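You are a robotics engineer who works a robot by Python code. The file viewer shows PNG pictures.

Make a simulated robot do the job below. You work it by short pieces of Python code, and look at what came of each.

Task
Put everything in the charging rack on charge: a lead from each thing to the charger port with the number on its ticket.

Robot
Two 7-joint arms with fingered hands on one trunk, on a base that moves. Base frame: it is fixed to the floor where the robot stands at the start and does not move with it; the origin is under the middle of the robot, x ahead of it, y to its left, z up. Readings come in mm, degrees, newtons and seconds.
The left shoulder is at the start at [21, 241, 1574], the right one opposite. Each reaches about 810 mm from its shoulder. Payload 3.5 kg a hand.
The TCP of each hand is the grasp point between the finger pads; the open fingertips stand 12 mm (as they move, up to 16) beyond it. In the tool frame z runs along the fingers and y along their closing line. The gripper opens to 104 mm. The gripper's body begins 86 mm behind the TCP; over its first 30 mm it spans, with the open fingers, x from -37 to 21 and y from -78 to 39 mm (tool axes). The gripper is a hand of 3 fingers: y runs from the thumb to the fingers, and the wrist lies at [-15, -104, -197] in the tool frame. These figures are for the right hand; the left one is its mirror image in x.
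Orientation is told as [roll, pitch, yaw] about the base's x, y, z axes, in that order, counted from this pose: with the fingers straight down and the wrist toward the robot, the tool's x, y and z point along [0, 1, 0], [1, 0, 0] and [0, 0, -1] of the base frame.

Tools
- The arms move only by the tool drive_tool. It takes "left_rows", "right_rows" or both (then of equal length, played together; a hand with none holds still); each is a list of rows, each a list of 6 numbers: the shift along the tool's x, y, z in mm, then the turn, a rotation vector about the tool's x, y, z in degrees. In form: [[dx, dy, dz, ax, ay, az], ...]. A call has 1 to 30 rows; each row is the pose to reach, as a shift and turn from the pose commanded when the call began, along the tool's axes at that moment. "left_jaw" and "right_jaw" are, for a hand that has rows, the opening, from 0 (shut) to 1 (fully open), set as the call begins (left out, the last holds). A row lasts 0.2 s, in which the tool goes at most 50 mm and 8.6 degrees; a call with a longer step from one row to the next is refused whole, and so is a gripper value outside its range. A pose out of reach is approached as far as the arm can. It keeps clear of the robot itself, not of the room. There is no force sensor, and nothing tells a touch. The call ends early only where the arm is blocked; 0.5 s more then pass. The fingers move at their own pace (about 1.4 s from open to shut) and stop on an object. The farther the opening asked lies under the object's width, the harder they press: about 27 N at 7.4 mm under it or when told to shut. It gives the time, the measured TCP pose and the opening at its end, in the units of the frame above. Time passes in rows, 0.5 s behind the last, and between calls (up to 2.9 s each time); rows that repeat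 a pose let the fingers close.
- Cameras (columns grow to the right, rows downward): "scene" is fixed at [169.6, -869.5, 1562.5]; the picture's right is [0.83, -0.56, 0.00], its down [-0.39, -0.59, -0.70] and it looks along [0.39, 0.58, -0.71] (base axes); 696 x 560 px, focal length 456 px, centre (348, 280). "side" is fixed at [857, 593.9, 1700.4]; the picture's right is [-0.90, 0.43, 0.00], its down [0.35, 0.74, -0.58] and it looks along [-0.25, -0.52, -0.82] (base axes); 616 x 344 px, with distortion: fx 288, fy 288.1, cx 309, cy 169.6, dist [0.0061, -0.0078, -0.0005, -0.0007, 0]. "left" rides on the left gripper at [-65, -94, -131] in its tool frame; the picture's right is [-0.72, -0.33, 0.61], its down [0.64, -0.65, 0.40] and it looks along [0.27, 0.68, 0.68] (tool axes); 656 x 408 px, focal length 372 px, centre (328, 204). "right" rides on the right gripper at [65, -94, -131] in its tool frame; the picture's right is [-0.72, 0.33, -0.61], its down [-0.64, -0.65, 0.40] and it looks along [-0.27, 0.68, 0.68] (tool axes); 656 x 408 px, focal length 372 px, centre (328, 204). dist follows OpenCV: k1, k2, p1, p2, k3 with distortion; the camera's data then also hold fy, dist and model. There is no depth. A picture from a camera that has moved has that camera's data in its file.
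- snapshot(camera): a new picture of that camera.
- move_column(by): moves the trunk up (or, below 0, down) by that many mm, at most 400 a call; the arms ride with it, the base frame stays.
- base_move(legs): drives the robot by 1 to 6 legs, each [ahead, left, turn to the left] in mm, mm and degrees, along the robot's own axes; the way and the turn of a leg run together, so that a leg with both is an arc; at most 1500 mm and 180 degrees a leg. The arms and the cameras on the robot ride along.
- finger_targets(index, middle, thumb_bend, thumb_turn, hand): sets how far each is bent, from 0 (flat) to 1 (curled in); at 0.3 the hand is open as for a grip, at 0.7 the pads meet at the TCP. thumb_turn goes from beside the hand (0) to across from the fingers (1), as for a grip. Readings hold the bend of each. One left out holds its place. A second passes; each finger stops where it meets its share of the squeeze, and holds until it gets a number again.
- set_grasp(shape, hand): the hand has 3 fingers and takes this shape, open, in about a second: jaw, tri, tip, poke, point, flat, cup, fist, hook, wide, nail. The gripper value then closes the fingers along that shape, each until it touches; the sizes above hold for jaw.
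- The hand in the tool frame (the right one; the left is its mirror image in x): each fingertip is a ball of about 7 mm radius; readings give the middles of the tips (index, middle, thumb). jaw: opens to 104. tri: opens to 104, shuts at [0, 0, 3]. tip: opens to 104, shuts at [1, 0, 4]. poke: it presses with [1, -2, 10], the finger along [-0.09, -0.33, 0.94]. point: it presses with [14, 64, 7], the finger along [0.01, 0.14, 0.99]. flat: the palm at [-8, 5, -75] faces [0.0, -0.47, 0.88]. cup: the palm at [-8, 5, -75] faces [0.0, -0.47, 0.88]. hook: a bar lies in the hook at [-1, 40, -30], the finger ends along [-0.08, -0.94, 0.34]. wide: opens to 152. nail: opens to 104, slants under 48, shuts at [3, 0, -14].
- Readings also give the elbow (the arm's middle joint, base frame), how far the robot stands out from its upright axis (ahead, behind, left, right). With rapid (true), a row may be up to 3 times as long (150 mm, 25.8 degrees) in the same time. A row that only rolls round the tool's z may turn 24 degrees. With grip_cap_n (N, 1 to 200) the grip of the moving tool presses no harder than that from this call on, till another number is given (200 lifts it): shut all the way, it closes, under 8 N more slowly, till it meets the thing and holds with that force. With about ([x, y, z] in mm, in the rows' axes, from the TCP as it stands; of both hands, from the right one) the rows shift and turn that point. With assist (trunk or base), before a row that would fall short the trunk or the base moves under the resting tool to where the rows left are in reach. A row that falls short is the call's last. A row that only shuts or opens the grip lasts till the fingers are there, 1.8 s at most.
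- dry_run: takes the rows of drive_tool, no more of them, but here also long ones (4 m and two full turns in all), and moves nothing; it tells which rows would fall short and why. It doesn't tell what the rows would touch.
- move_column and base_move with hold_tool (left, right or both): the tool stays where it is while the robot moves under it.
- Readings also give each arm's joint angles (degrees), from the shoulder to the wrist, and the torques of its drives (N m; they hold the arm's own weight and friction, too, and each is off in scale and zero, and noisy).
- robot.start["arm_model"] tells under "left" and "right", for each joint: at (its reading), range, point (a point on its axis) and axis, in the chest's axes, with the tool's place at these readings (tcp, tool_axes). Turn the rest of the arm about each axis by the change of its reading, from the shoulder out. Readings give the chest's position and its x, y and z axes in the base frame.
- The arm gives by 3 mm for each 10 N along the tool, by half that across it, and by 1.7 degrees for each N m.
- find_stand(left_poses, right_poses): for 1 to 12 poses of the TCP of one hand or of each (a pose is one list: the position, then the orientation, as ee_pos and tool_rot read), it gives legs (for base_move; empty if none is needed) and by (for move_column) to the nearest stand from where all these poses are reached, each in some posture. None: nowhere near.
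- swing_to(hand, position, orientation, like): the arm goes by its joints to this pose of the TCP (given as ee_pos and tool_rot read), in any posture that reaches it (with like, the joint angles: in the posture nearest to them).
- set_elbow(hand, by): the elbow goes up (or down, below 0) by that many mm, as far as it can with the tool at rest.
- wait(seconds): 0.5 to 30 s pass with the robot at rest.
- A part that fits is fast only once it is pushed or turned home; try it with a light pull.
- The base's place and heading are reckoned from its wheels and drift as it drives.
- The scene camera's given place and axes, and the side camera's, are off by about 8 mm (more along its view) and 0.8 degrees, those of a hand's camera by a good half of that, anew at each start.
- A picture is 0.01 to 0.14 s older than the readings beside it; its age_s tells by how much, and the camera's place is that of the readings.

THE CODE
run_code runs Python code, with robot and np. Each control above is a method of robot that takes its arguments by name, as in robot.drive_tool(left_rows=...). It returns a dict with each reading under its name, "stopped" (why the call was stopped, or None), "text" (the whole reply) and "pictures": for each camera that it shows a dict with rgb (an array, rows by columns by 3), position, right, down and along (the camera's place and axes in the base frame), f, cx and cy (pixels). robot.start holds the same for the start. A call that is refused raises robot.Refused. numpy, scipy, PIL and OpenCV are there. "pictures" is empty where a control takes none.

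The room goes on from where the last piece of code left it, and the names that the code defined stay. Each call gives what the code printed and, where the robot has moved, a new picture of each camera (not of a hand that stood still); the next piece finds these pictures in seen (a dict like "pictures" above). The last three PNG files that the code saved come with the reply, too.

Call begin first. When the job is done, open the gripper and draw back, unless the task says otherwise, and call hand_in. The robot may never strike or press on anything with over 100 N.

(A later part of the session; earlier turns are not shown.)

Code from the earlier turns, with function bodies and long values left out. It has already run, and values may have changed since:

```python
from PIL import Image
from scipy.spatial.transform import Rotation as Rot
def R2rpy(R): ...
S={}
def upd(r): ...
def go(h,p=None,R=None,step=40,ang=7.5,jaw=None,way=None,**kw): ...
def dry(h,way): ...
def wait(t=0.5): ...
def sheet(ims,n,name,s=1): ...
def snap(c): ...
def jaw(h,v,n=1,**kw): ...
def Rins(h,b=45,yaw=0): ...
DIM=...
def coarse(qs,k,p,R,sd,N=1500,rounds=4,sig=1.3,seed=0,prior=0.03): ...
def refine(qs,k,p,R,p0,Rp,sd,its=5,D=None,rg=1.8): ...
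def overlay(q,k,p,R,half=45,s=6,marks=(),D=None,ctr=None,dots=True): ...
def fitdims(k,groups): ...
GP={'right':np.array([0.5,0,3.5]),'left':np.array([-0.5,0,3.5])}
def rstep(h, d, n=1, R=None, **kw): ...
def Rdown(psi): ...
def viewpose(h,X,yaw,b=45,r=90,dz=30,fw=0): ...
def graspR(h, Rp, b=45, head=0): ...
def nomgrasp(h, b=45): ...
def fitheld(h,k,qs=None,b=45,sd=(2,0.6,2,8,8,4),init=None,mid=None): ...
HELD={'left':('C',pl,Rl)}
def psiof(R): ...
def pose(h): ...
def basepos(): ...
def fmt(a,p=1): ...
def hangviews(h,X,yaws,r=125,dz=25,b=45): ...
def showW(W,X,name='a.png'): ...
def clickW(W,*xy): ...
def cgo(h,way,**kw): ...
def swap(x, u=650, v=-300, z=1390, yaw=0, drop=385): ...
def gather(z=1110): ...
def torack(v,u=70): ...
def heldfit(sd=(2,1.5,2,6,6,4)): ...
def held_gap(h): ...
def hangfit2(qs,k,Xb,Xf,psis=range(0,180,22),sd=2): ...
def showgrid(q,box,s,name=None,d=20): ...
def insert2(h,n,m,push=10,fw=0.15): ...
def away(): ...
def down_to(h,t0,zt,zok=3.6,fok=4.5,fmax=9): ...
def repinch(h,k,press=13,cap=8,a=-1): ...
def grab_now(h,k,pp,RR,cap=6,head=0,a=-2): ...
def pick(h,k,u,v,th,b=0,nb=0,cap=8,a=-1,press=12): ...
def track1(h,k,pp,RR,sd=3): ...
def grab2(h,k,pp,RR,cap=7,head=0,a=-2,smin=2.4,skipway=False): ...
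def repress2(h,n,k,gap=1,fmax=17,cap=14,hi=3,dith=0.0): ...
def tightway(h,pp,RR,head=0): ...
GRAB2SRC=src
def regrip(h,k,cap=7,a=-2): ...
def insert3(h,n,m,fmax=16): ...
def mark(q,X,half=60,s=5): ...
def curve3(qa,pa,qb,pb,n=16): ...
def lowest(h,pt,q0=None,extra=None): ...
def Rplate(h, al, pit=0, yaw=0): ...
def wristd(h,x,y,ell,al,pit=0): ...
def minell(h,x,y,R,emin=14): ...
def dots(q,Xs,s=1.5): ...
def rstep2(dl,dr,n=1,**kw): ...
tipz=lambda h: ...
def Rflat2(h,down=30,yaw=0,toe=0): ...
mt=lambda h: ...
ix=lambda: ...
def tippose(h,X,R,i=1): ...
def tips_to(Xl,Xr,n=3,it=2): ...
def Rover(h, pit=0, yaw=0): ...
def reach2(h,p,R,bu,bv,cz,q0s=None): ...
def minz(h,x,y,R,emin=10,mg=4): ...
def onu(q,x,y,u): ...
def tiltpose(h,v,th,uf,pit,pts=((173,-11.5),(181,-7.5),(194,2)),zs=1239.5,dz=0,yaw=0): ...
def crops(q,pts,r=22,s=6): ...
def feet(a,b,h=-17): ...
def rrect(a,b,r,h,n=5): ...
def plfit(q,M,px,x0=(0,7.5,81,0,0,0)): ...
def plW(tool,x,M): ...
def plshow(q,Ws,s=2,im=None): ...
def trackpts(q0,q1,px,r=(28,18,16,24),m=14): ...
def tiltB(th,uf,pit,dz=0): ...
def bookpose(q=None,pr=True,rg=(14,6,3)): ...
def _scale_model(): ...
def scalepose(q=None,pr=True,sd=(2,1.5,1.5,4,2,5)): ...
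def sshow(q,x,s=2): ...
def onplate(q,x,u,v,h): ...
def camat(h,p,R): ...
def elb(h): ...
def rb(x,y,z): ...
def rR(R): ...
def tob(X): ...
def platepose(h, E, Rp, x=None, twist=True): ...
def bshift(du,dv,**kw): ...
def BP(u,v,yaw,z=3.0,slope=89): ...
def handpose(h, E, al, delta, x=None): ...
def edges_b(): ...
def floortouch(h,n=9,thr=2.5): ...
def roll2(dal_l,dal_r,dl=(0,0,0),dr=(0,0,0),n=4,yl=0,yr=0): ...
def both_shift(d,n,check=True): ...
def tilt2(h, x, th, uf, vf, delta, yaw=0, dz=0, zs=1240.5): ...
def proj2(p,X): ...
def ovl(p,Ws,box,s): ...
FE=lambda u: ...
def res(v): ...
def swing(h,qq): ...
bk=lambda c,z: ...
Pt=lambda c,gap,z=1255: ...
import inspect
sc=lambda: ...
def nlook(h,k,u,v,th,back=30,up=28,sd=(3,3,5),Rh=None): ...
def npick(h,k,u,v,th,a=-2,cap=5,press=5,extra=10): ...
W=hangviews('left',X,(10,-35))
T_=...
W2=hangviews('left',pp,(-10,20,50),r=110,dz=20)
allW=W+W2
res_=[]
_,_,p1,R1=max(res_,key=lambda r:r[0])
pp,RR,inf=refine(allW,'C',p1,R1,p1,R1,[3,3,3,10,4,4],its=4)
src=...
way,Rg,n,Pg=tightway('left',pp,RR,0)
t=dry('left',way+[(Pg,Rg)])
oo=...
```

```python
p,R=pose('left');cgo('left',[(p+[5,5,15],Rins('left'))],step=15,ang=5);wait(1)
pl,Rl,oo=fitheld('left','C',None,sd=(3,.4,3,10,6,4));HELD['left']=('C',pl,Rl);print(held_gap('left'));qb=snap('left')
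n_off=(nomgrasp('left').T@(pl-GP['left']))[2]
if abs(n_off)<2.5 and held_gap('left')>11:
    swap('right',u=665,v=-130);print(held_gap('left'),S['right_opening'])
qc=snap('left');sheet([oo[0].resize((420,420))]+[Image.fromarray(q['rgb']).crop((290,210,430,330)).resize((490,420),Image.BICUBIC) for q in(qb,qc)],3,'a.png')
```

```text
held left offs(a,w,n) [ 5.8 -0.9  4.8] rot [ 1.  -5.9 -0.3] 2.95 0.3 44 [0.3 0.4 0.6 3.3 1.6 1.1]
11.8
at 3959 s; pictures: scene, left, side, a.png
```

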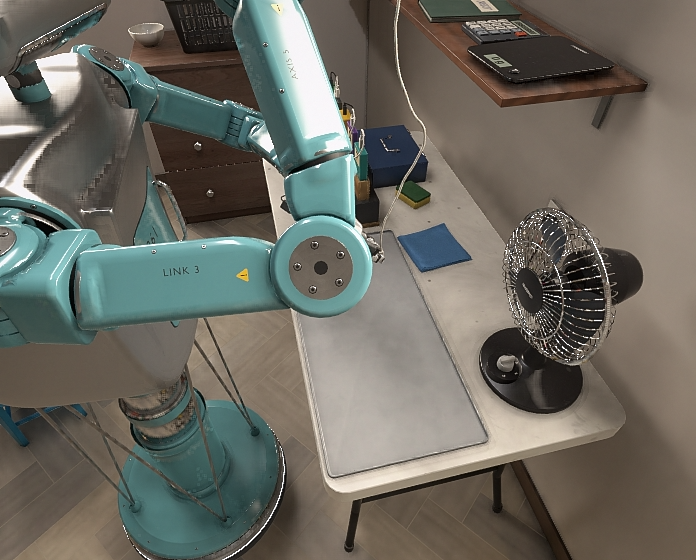

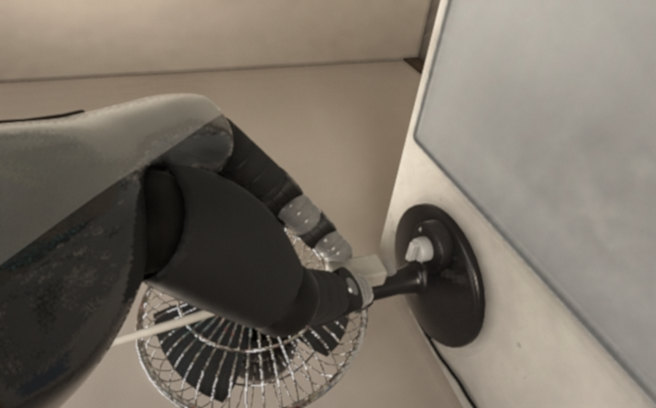

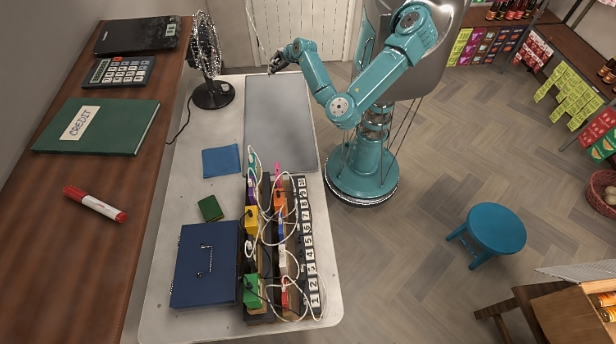

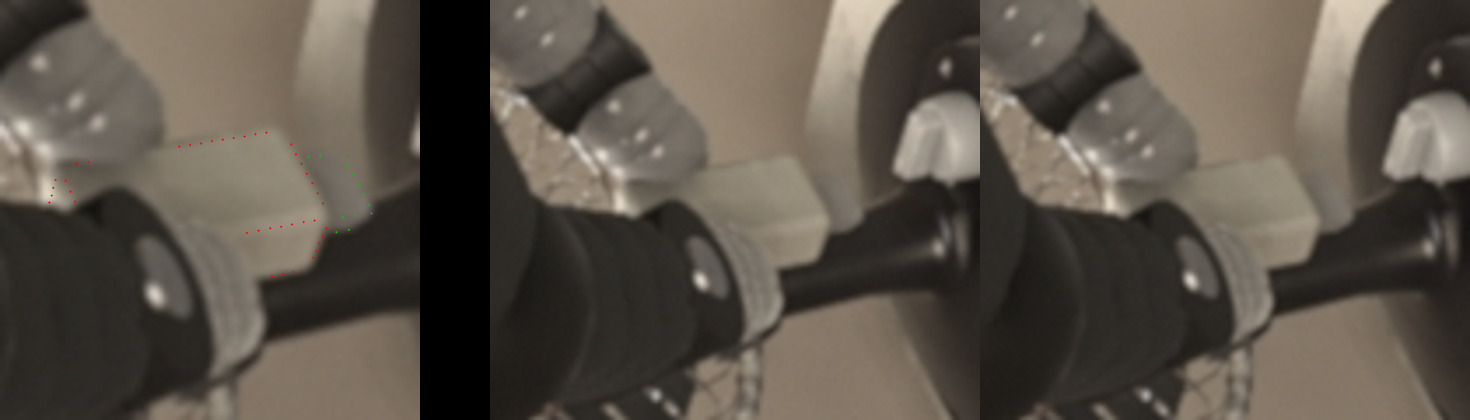

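```python
cgo('left',[(p,R)],step=15,ang=5);print('first grasp vs 5-view place',fmt((R@nomgrasp('left')).T@(pp-p-R@GP['left'])))
jaw('left',26/104,n=4,grip_cap_n=200);wait(2)
q2,p2,R2,s2=track1('left','C',pp,RR,2);ray_=pp-q2['position'];ray_/=np.linalg.norm(ray_);dd=(p2-pp)@ray_;p2c=p2-dd*ray_
Rg,n=graspR('left',RR,45,0);Rn=Rg@nomgrasp('left');print('depth',round(dd,1),'moved',fmt(Rn.T@(p2c-pp)),round(s2,2),psiof(R2),np.degrees(Rot.from_matrix(RR.T@R2).as_rotvec()))
sheet([overlay(q2,'C',p2,R2,45,6),overlay(q2,'C',p2c,R2,45,6)],2,'a.png')
```

```text
first grasp vs 5-view place [4.9 -1.9 3.2]
depth -0.6 moved [0.1 2.0 1.3] 2.79 164.022239635426 [-18.8  -0.7  -8.6]
at 3966 s; pictures: scene, left, side, a.png
```

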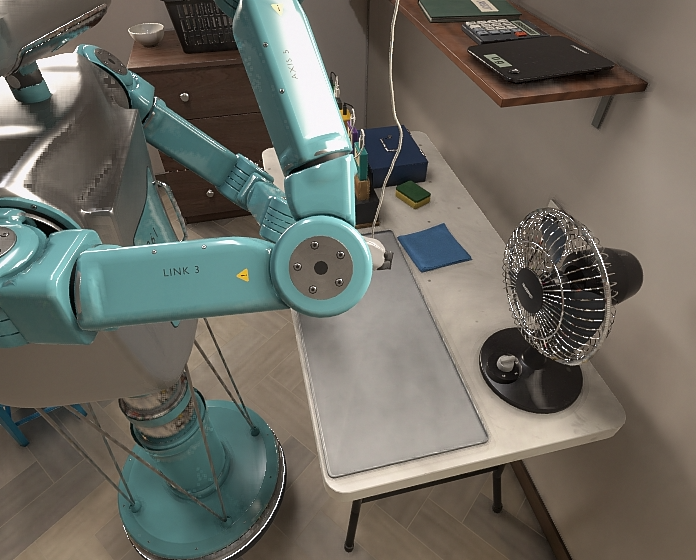

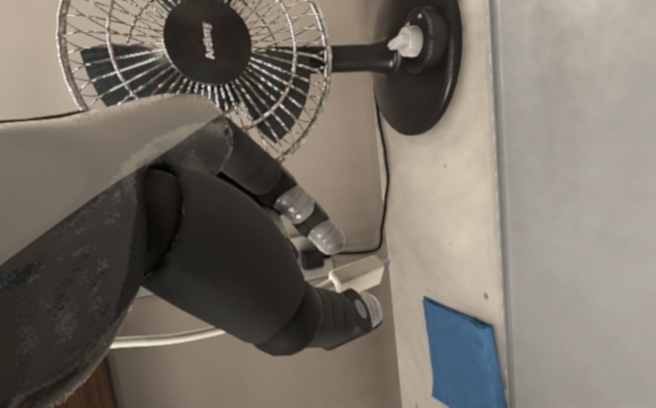

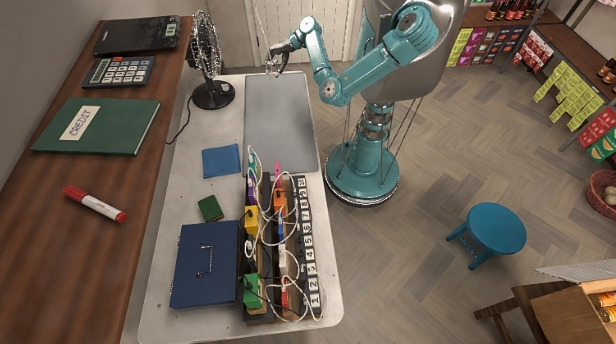

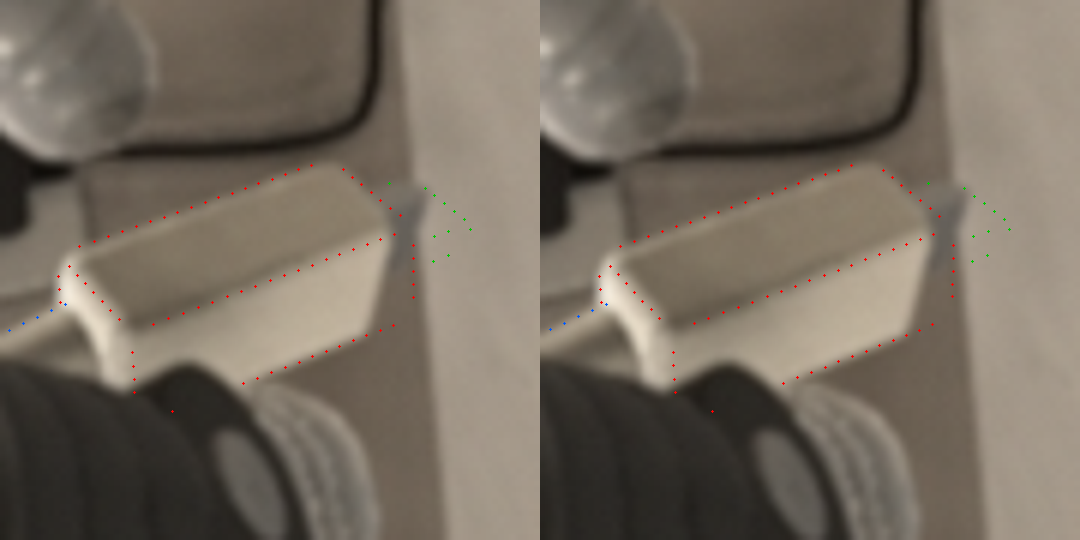

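```python
jaw('left',36/104,n=3);rstep('left',-45*n-10*Rg[:,1],5);wait(2)
Pv,Rv=viewpose('left',pp,45,45,110,20);cgo('left',[(Pv,Rv)],step=20)
W=hangviews('left',pp,(45,10,-25),r=110,dz=20);showW(W,pp)
```

```text
go err left 4.1 0.4
at 3980 s; pictures: scene, left, side, a.png
```

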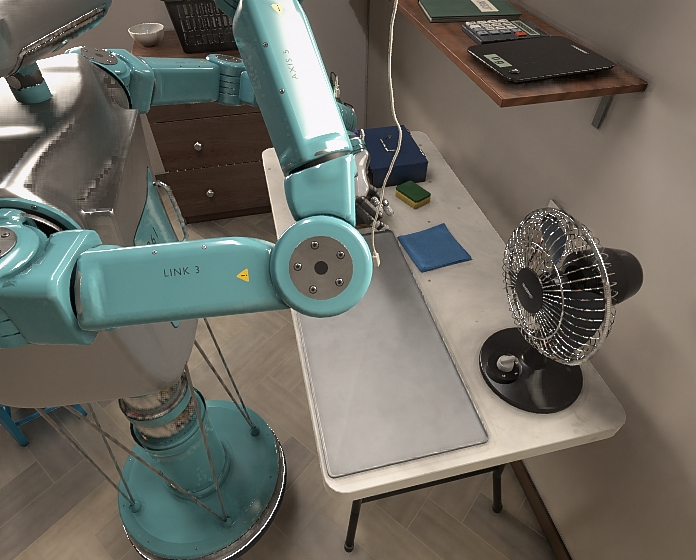

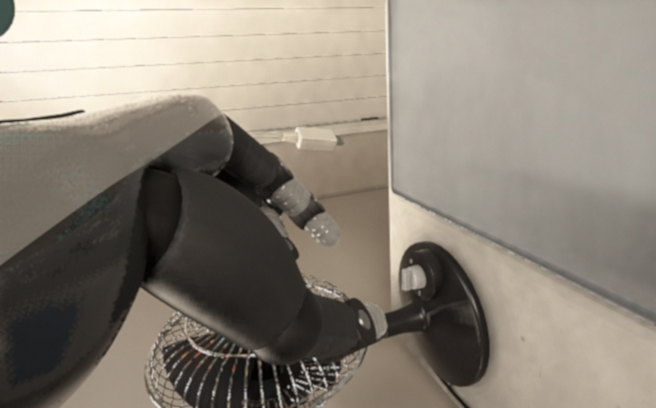

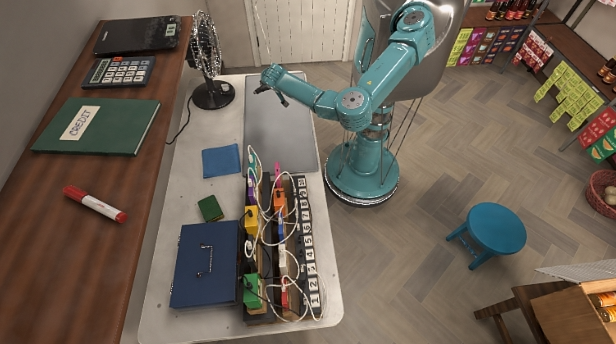

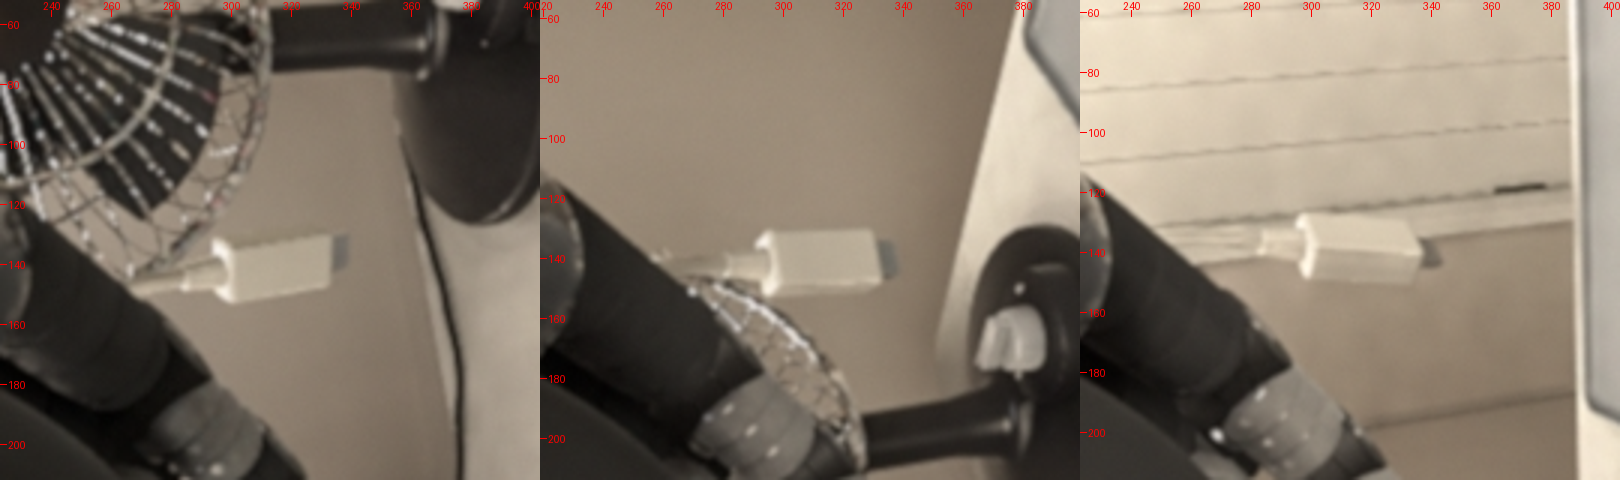

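```python
Xb,e1=clickW(W,(222,271),(765,263),(1305,245));Xf,e2=clickW(W,(331,258),(876,260),(1418,252));print(Xb,e1,Xf,e2,np.linalg.norm(Xf-Xb))
DIM['C']['hw']=6.3
pp,RR=hangfit2(W,'C',Xb,Xf,psis=range(0,180,15))
sheet([overlay(q,'C',pp,RR,45,5) for q in W],3,'a.png');print(RR.round(2))
way,Rg,n,Pg=tightway('left',pp,RR,0);print(R2rpy(Rg),n,Pg);print(dry('left',way+[(Pg,Rg)])[:300])
```

```text
[ 645.1 -133.6  977.5] [0.4, 0.3, 0.5] [ 649.4 -134.5  951.3] [0.1, 0.1, 0.0] 26.504651613013902
hang [ 647.2 -134.1  965.4] axis [0.18, -0.1, -0.98] psi 56.3 [(60, 3.04), (45, 3.01), (75, 2.98), (30, 2.89)] 0.44 [0.1 0.1 0.1 1.3 0.5 0.4]
[[ 0.2  0.6  0.8]
 [-0.1  0.8 -0.6]
 [-1.   0.   0.2]]
[  56.8    1.2 -123.7] [ 0.8 -0.5  0.2] [ 645.  -132.6  967.7]
every row is in reach
left fingertips at the last pose, as now bent (base frame): [[458.0, -441.0, 964.0], [466.0, -394.0, 1000.0], [504.0, -418.0, 967.0]]
at 3980 s; pictures: scene, side, a.png
```

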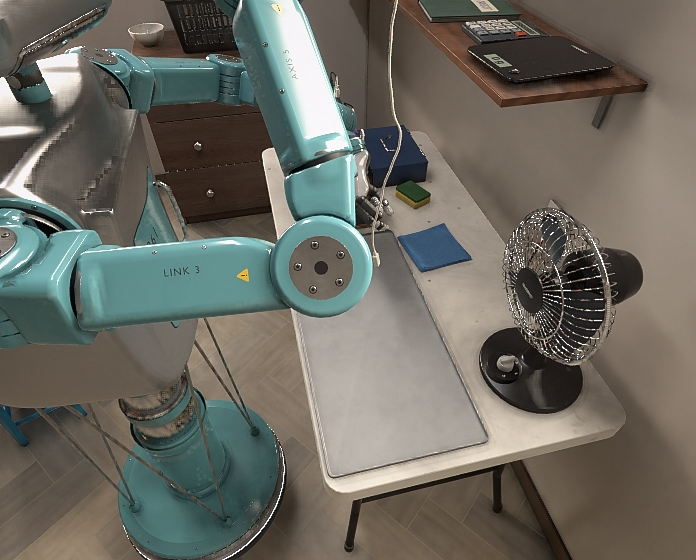

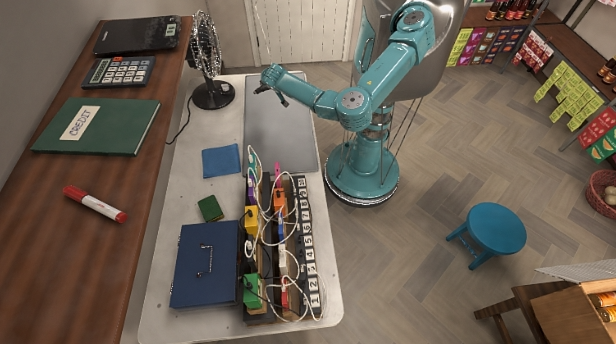

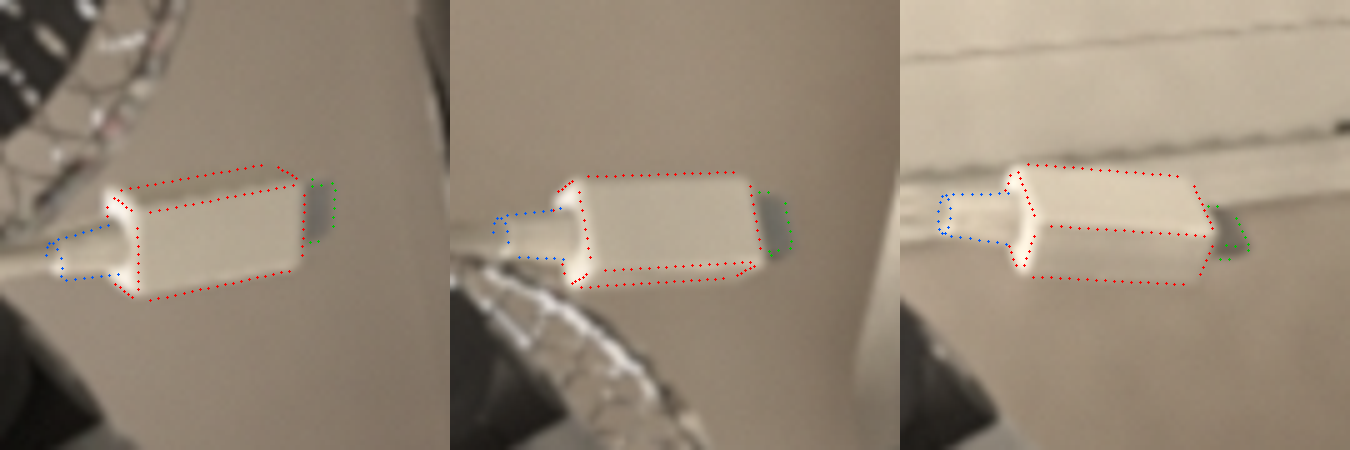

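```python
G3=GRAB2SRC.replace('def grab2','def grab3').replace('p1=p1-0.5*((p1-pp)@ray_)*ray_','p1=p1-0.9*((p1-pp)@ray_)*ray_').replace('p2=p2-0.7*((p2-p1)@ray_)*ray_','p2=p2-0.95*((p2-p1)@ray_)*ray_');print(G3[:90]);exec(G3)
ok,o,n_=grab3('left','C',pp,RR,7,head=0,a=-3);print(ok,S['left_fingertips'],S['right_opening'],elb('left'))
pt,Rt=pose('left');print('grasp vs 3-view place',fmt((Rt@nomgrasp('left')).T@(pp-pt-Rt@GP['left'])))
if ok: pl,Rl,oo=fitheld('left','C',None,sd=(3,.4,3,10,6,4));o.append(oo[0].resize((360,360)))
sheet(o,4,'a.png')
```

```text
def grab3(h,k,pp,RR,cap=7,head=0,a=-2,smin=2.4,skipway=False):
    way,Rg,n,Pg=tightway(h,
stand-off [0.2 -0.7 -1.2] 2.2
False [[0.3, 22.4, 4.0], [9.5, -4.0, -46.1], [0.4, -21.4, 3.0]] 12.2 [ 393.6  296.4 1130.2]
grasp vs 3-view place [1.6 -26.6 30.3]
at 3985 s; pictures: scene, left, side, a.png
```

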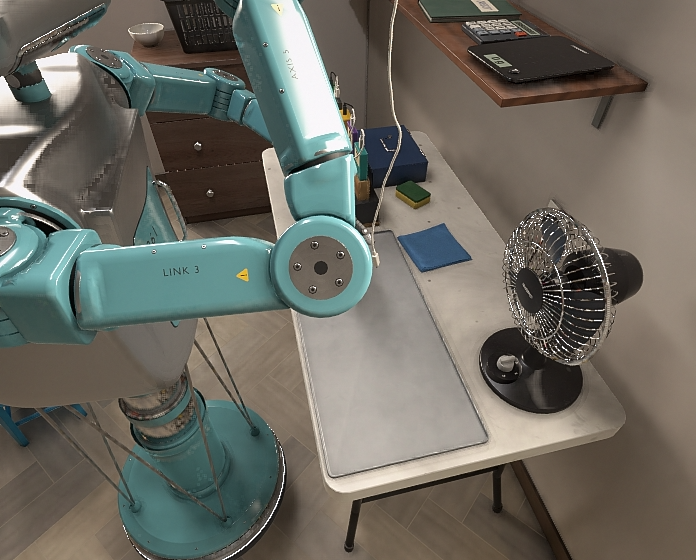

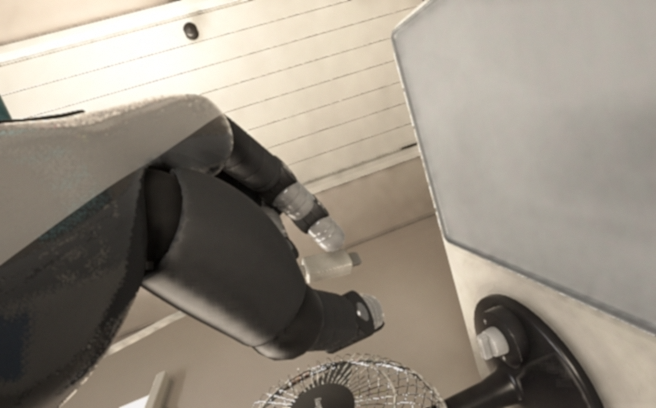

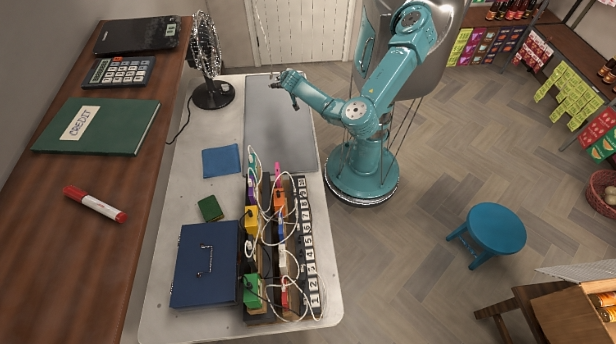

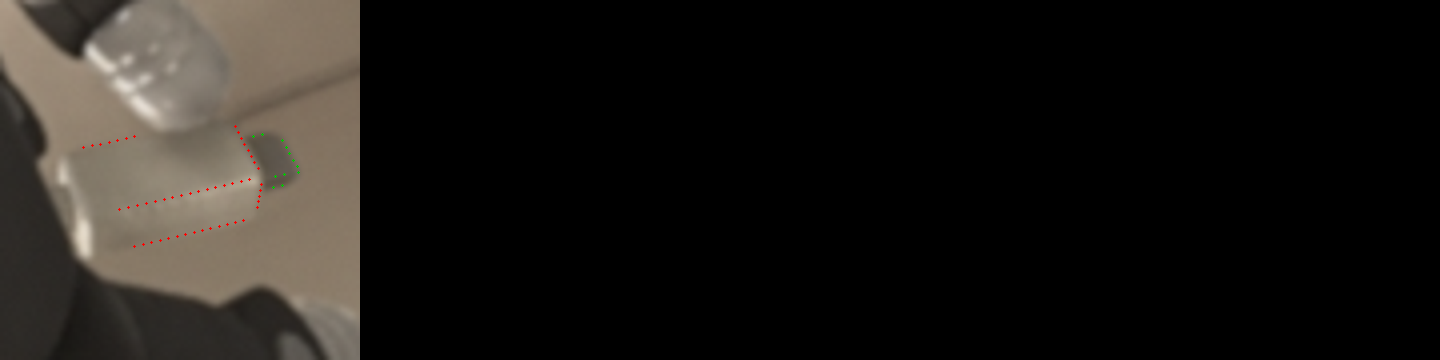

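```python
ok,o,n_=grab3('left','C',pp,RR,7,head=0,a=-3,smin=1.8,skipway=True);print(ok,S['left_fingertips'],S['right_opening'],elb('left'))
pt,Rt=pose('left');print('grasp vs 3-view place',fmt((Rt@nomgrasp('left')).T@(pp-pt-Rt@GP['left'])))
if ok: pl,Rl,oo=fitheld('left','C',None,sd=(3,.4,3,10,6,4));o.append(oo[0].resize((360,360)))
sheet(o,4,'a.png')
```

```text
stand-off [0.2 -0.2 -0.3] 2.37
moved [-1.0 -0.9 -0.2] off [-1.3 0.1 -0.4] 3.32
gap 13.2
held left offs(a,w,n) [ 2.3  1.4 -1.3] rot [0.5 0.1 0.9] 3.5 0.38 66 [0.4 0.7 0.9 2.1 1.3 1.1]
True [[-1.7, 10.6, 3.9], [9.2, -1.2, -57.4], [0.3, -13.2, 2.5]] 11.7 [ 418.3  269.2 1129.1]
grasp vs 3-view place [3.0 0.8 0.5]
held left offs(a,w,n) [ 2.3  1.4 -1.4] rot [0.2 0.3 1.1] 3.34 0.37 66 [0.2 0.4 0.5 2.1 1.2 1. ]
at 3994 s; pictures: scene, left, side, a.png
```

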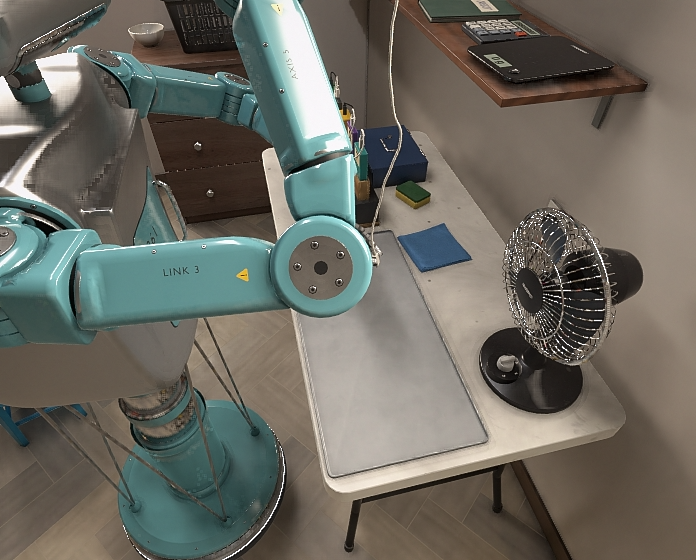

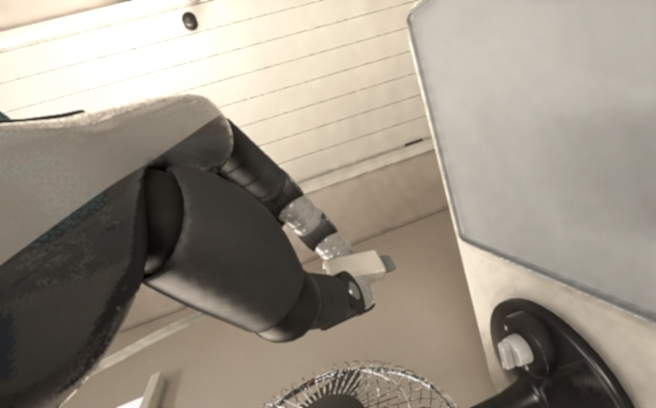

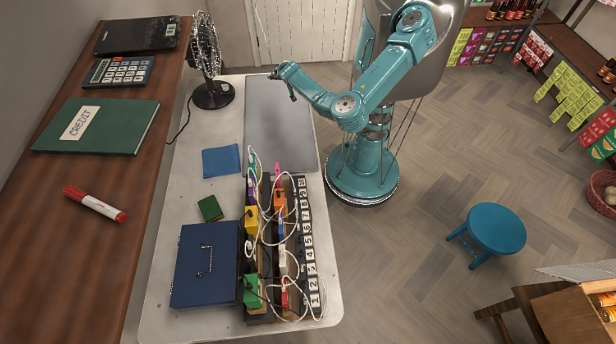

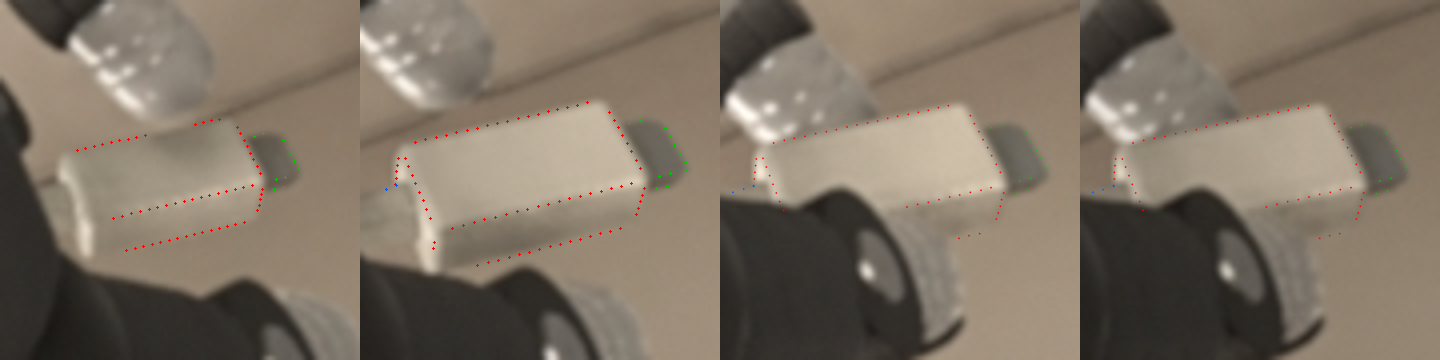

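```python
HELD['left']=('C',pl,Rl);qb=snap('left')
p,R=pose('left');cgo('left',[(p+[5,5,15],Rins('left'))],step=15,ang=5)
swap('right',u=665,v=-130);print(held_gap('left'),S['right_opening'])
qc=snap('left');sheet([Image.fromarray(q['rgb']).crop((290,210,430,330)).resize((490,420),Image.BICUBIC) for q in(qb,qc)],2,'a.png')
```

```text
4.2 11.5
12.1 11.5
at 4010 s; pictures: scene, right, left, side, a.png
```

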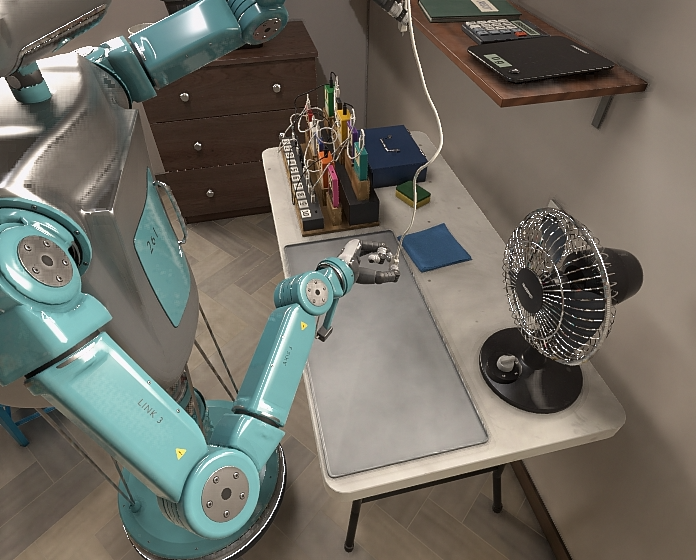

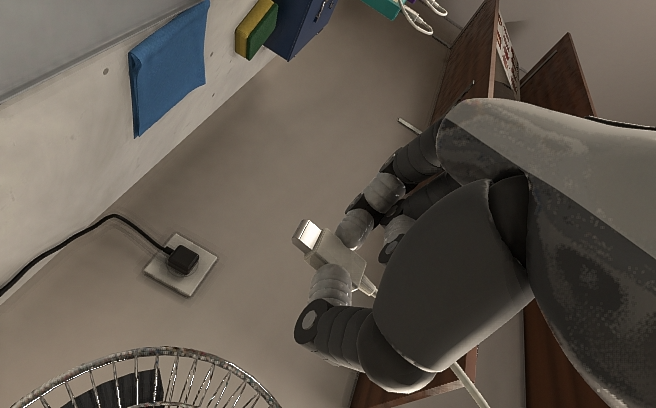

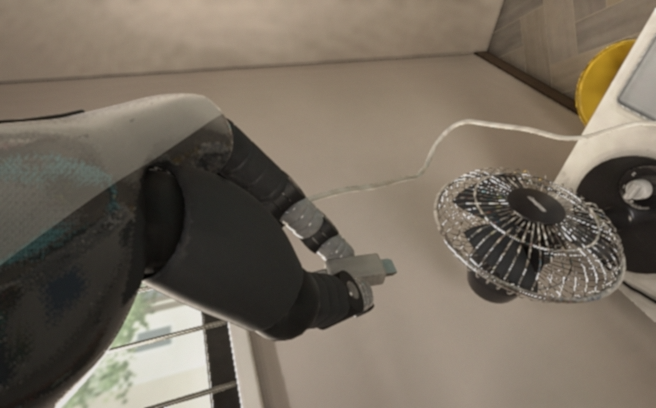

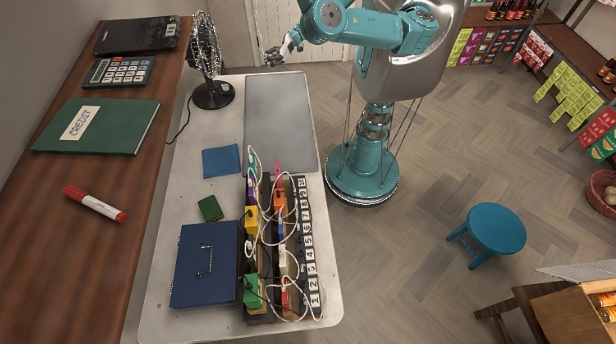

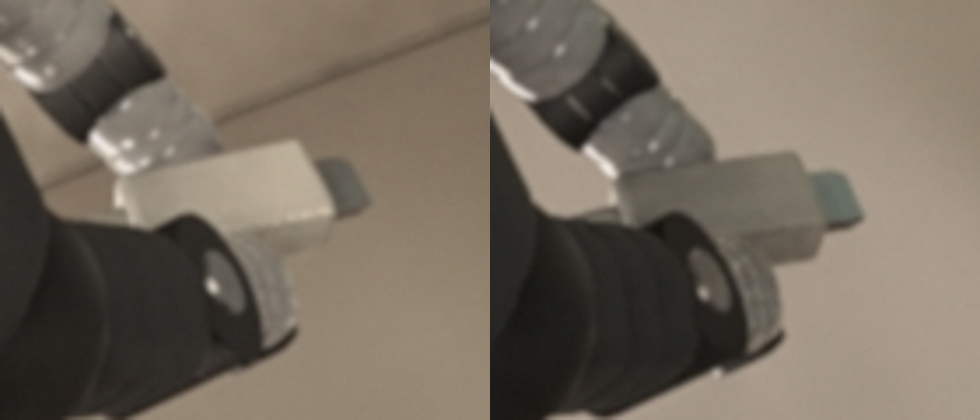

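```python
x='right'
rstep(x,[0,0,-35],3);jaw(x,0.38,n=4,grip_cap_n=200);rstep(x,pose(x)[1]@[0,-20,-85],6)
upd(robot.set_grasp(shape='tip',hand='right'));jaw(x,0.32,n=3);wait(2);print(held_gap('left'))
X=pose('left')[0]+[10,-20,-455];W=hangviews(x,X,[35,10,-15]);showW(W,X);print(held_gap('left'))
```

```text
12.1
12.1
at 4027 s; pictures: scene, right, side, a.png
```

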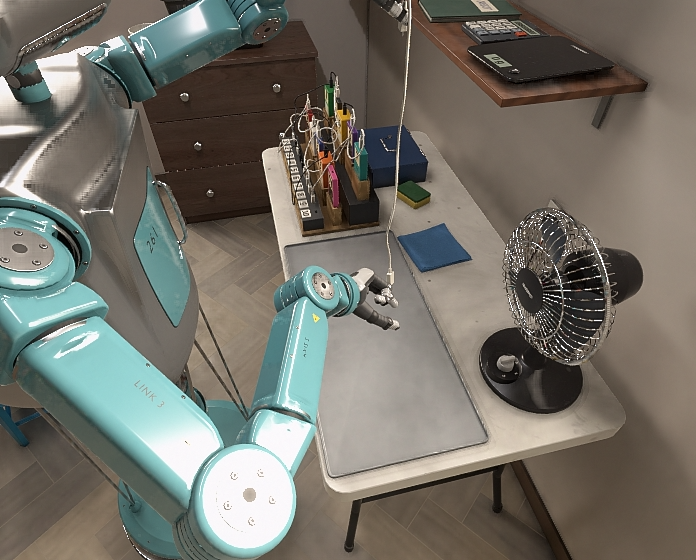

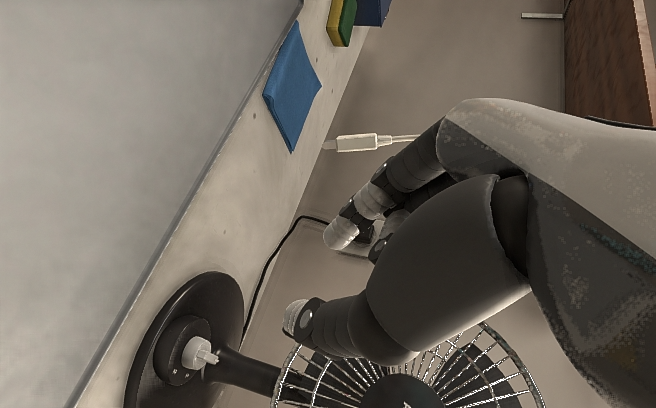

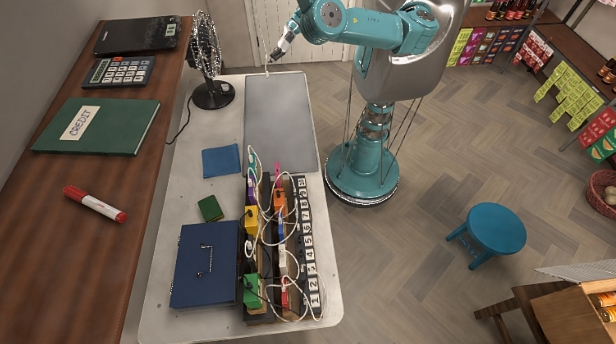

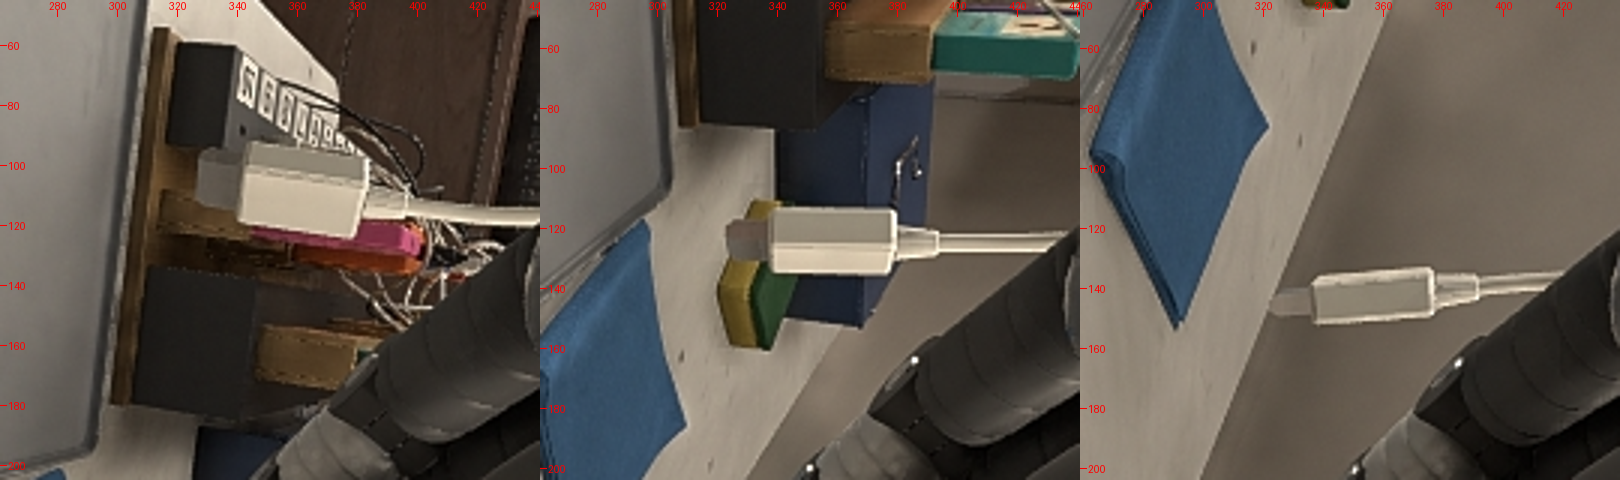

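```python
Xb,e1=clickW(W,(364,196),(895,242),(1433,292));Xf,e2=clickW(W,(242,182),(771,241),(1314,299));print(Xb,e1,Xf,e2,np.linalg.norm(Xf-Xb))
pp,RR=hangfit2(W,'A',Xb,Xf,psis=range(0,180,15))
sheet([overlay(q,'A',pp,RR,45,5) for q in W],3,'a.png');print(RR.round(2))
way,Rg,n,Pg=tightway('right',pp,RR,0);print(R2rpy(Rg),n,Pg);print(dry('right',way+[(Pg,Rg)])[:300])
```

```text
[ 664.6 -168.9  959. ] [0.2, 0.1, 0.3] [ 665.  -174.8  934.1] [0.3, 0.3, 0.5] 25.58179021735997
hang [ 664.9 -171.9  946.5] axis [-0.01, -0.28, -0.96] psi 46.2 [(45, 4.77), (60, 4.74), (75, 4.64), (30, 4.53)] 0.46 [0.1 0.1 0.1 0.4 0.3 0.5]
[[-0.   0.7  0.7]
 [-0.3  0.7 -0.7]
 [-1.  -0.2  0.2]]
[-55.9  12.2  46.2] [ 0.7 -0.7  0.2] [ 663.4 -169.7  948.8]
every row is in reach
right fingertips at the last pose, as now bent (base frame): [[497.0, -466.0, 942.0], [468.0, -435.0, 983.0], [451.0, -479.0, 953.0]]
at 4027 s; pictures: scene, side, a.png
```

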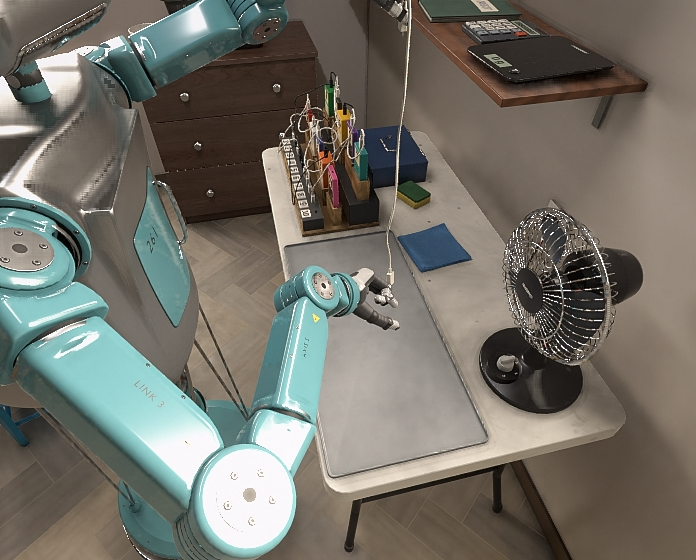

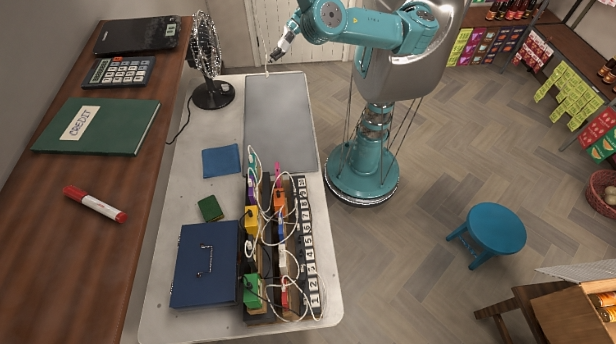

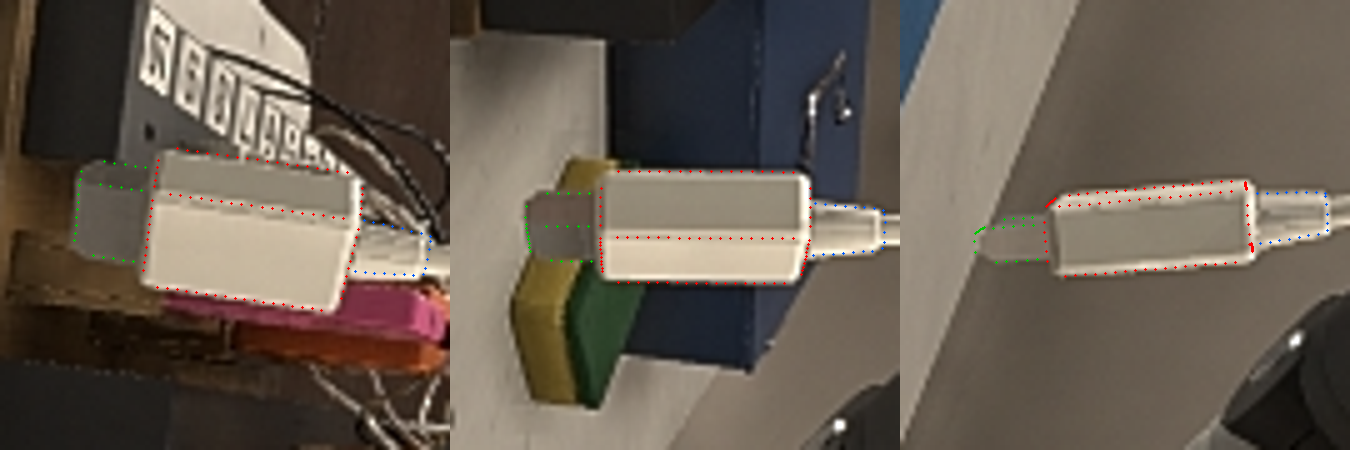

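```python
ok,o,n_=grab3('right','A',pp,RR,7,head=0,a=-3,smin=2.0);print(ok,S['right_fingertips'],held_gap('left'),elb('right'))
pt,Rt=pose('right');print('grasp vs 3-view place',fmt((Rt@nomgrasp('right')).T@(pp-pt-Rt@GP['right'])))
if ok: pl,Rl,oo=fitheld('right','A',None,sd=(3,.4,3,10,6,4));o.append(oo[0].resize((360,360)))
sheet(o,4,'a.png')
```

```text
stand-off [0.5 0.4 -0.3] 2.84
moved [-1.9 0.4 0.5] off [-1.3 -0.1 0.1] 3.4
gap 15.5
held right offs(a,w,n) [ 3.2 -1.7  0.6] rot [ 0.8  1.5 -3. ] 3.62 0.28 78 [0.3 0.5 0.7 1.6 1.1 0.9]
True [[0.6, 11.0, 3.6], [-8.0, -1.7, -58.6], [0.3, -15.1, 3.1]] 12.1 [ 448.3 -392.7 1076.5]
grasp vs 3-view place [4.3 -0.3 0.9]
held right offs(a,w,n) [ 3.  -2.   0.2] rot [ 0.9  1.4 -3. ] 3.49 0.27 77 [0.2 0.3 0.4 1.6 1.1 0.9]
at 4039 s; pictures: scene, right, side, a.png
```

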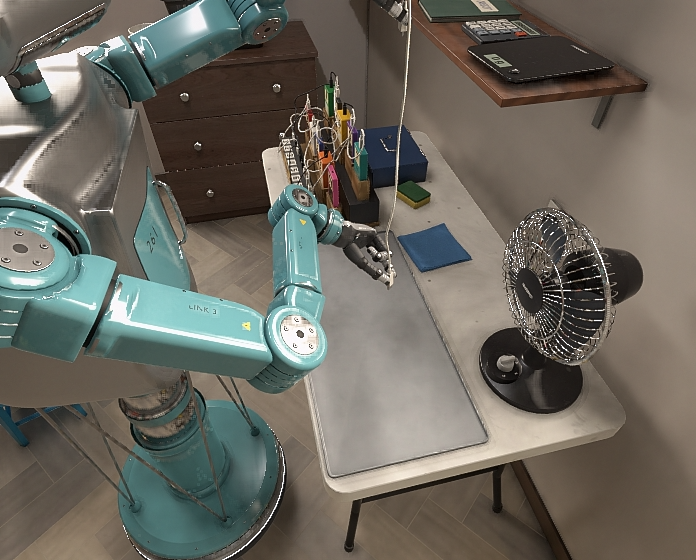

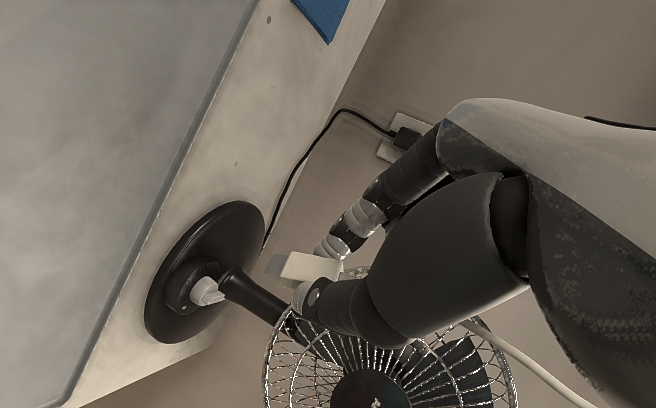

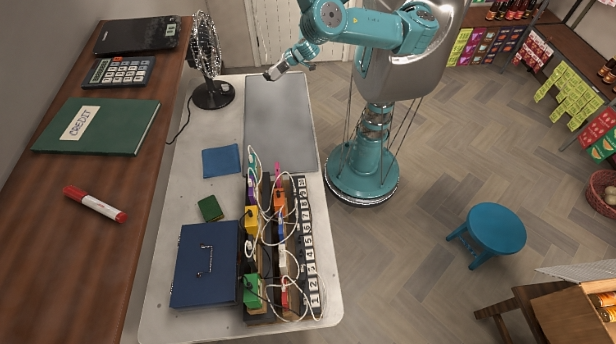

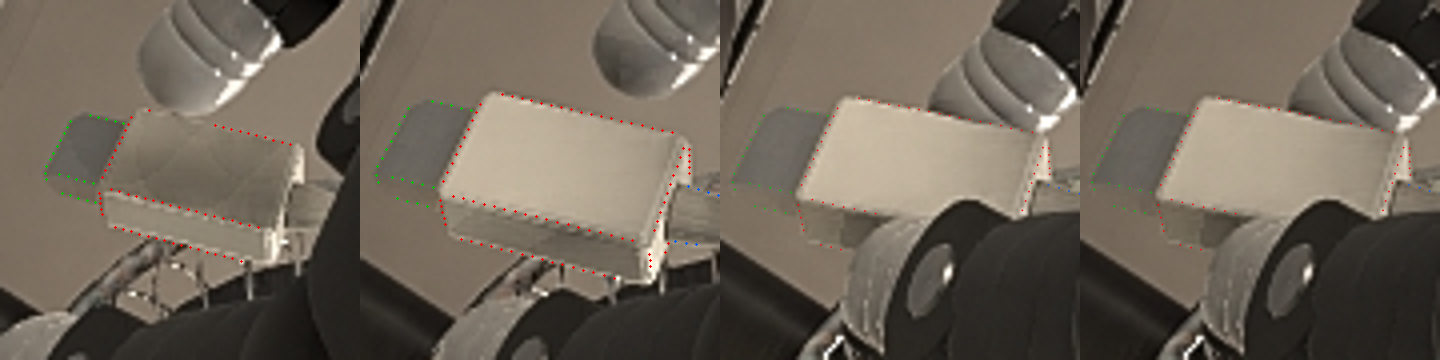

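```python
HELD['right']=('A',pl,Rl)
p,R=pose('right');go('right',way=[(p+[0,-5,35],R),(p+[-10,-35,70],Rins('right'))],step=20,ang=6)
gather();print(held_gap('left'),held_gap('right'))
torack(290);o=heldfit(sd=(2,1.5,2.5,10,6,4));sheet(o,4,'a.png');print(basepos(),held_gap('left'),held_gap('right'))
```

```text
12.1 15.6
loc left [-1.   6.7 -0.3] yaw 0.53 3 bad [] sd [0.61, 0.64, 0.35]
held left offs(a,w,n) [3.3 1.1 1.2] rot [ 1.3 -1.4  2.7] 2.78 0.36 110 [0.1 0.1 0.1 1.8 0.8 0.8]
held right offs(a,w,n) [ 3.3 -2.1  0.1] rot [ 0.6 -0.5 -2.3] 3.27 0.43 144 [0.1 0.1 0.2 1.3 0.7 0.6]
(array([ 73.4, 282.6]), -0.2522657042417791) 12.1 15.0
at 4050 s; pictures: scene, right, left, side, a.png
```

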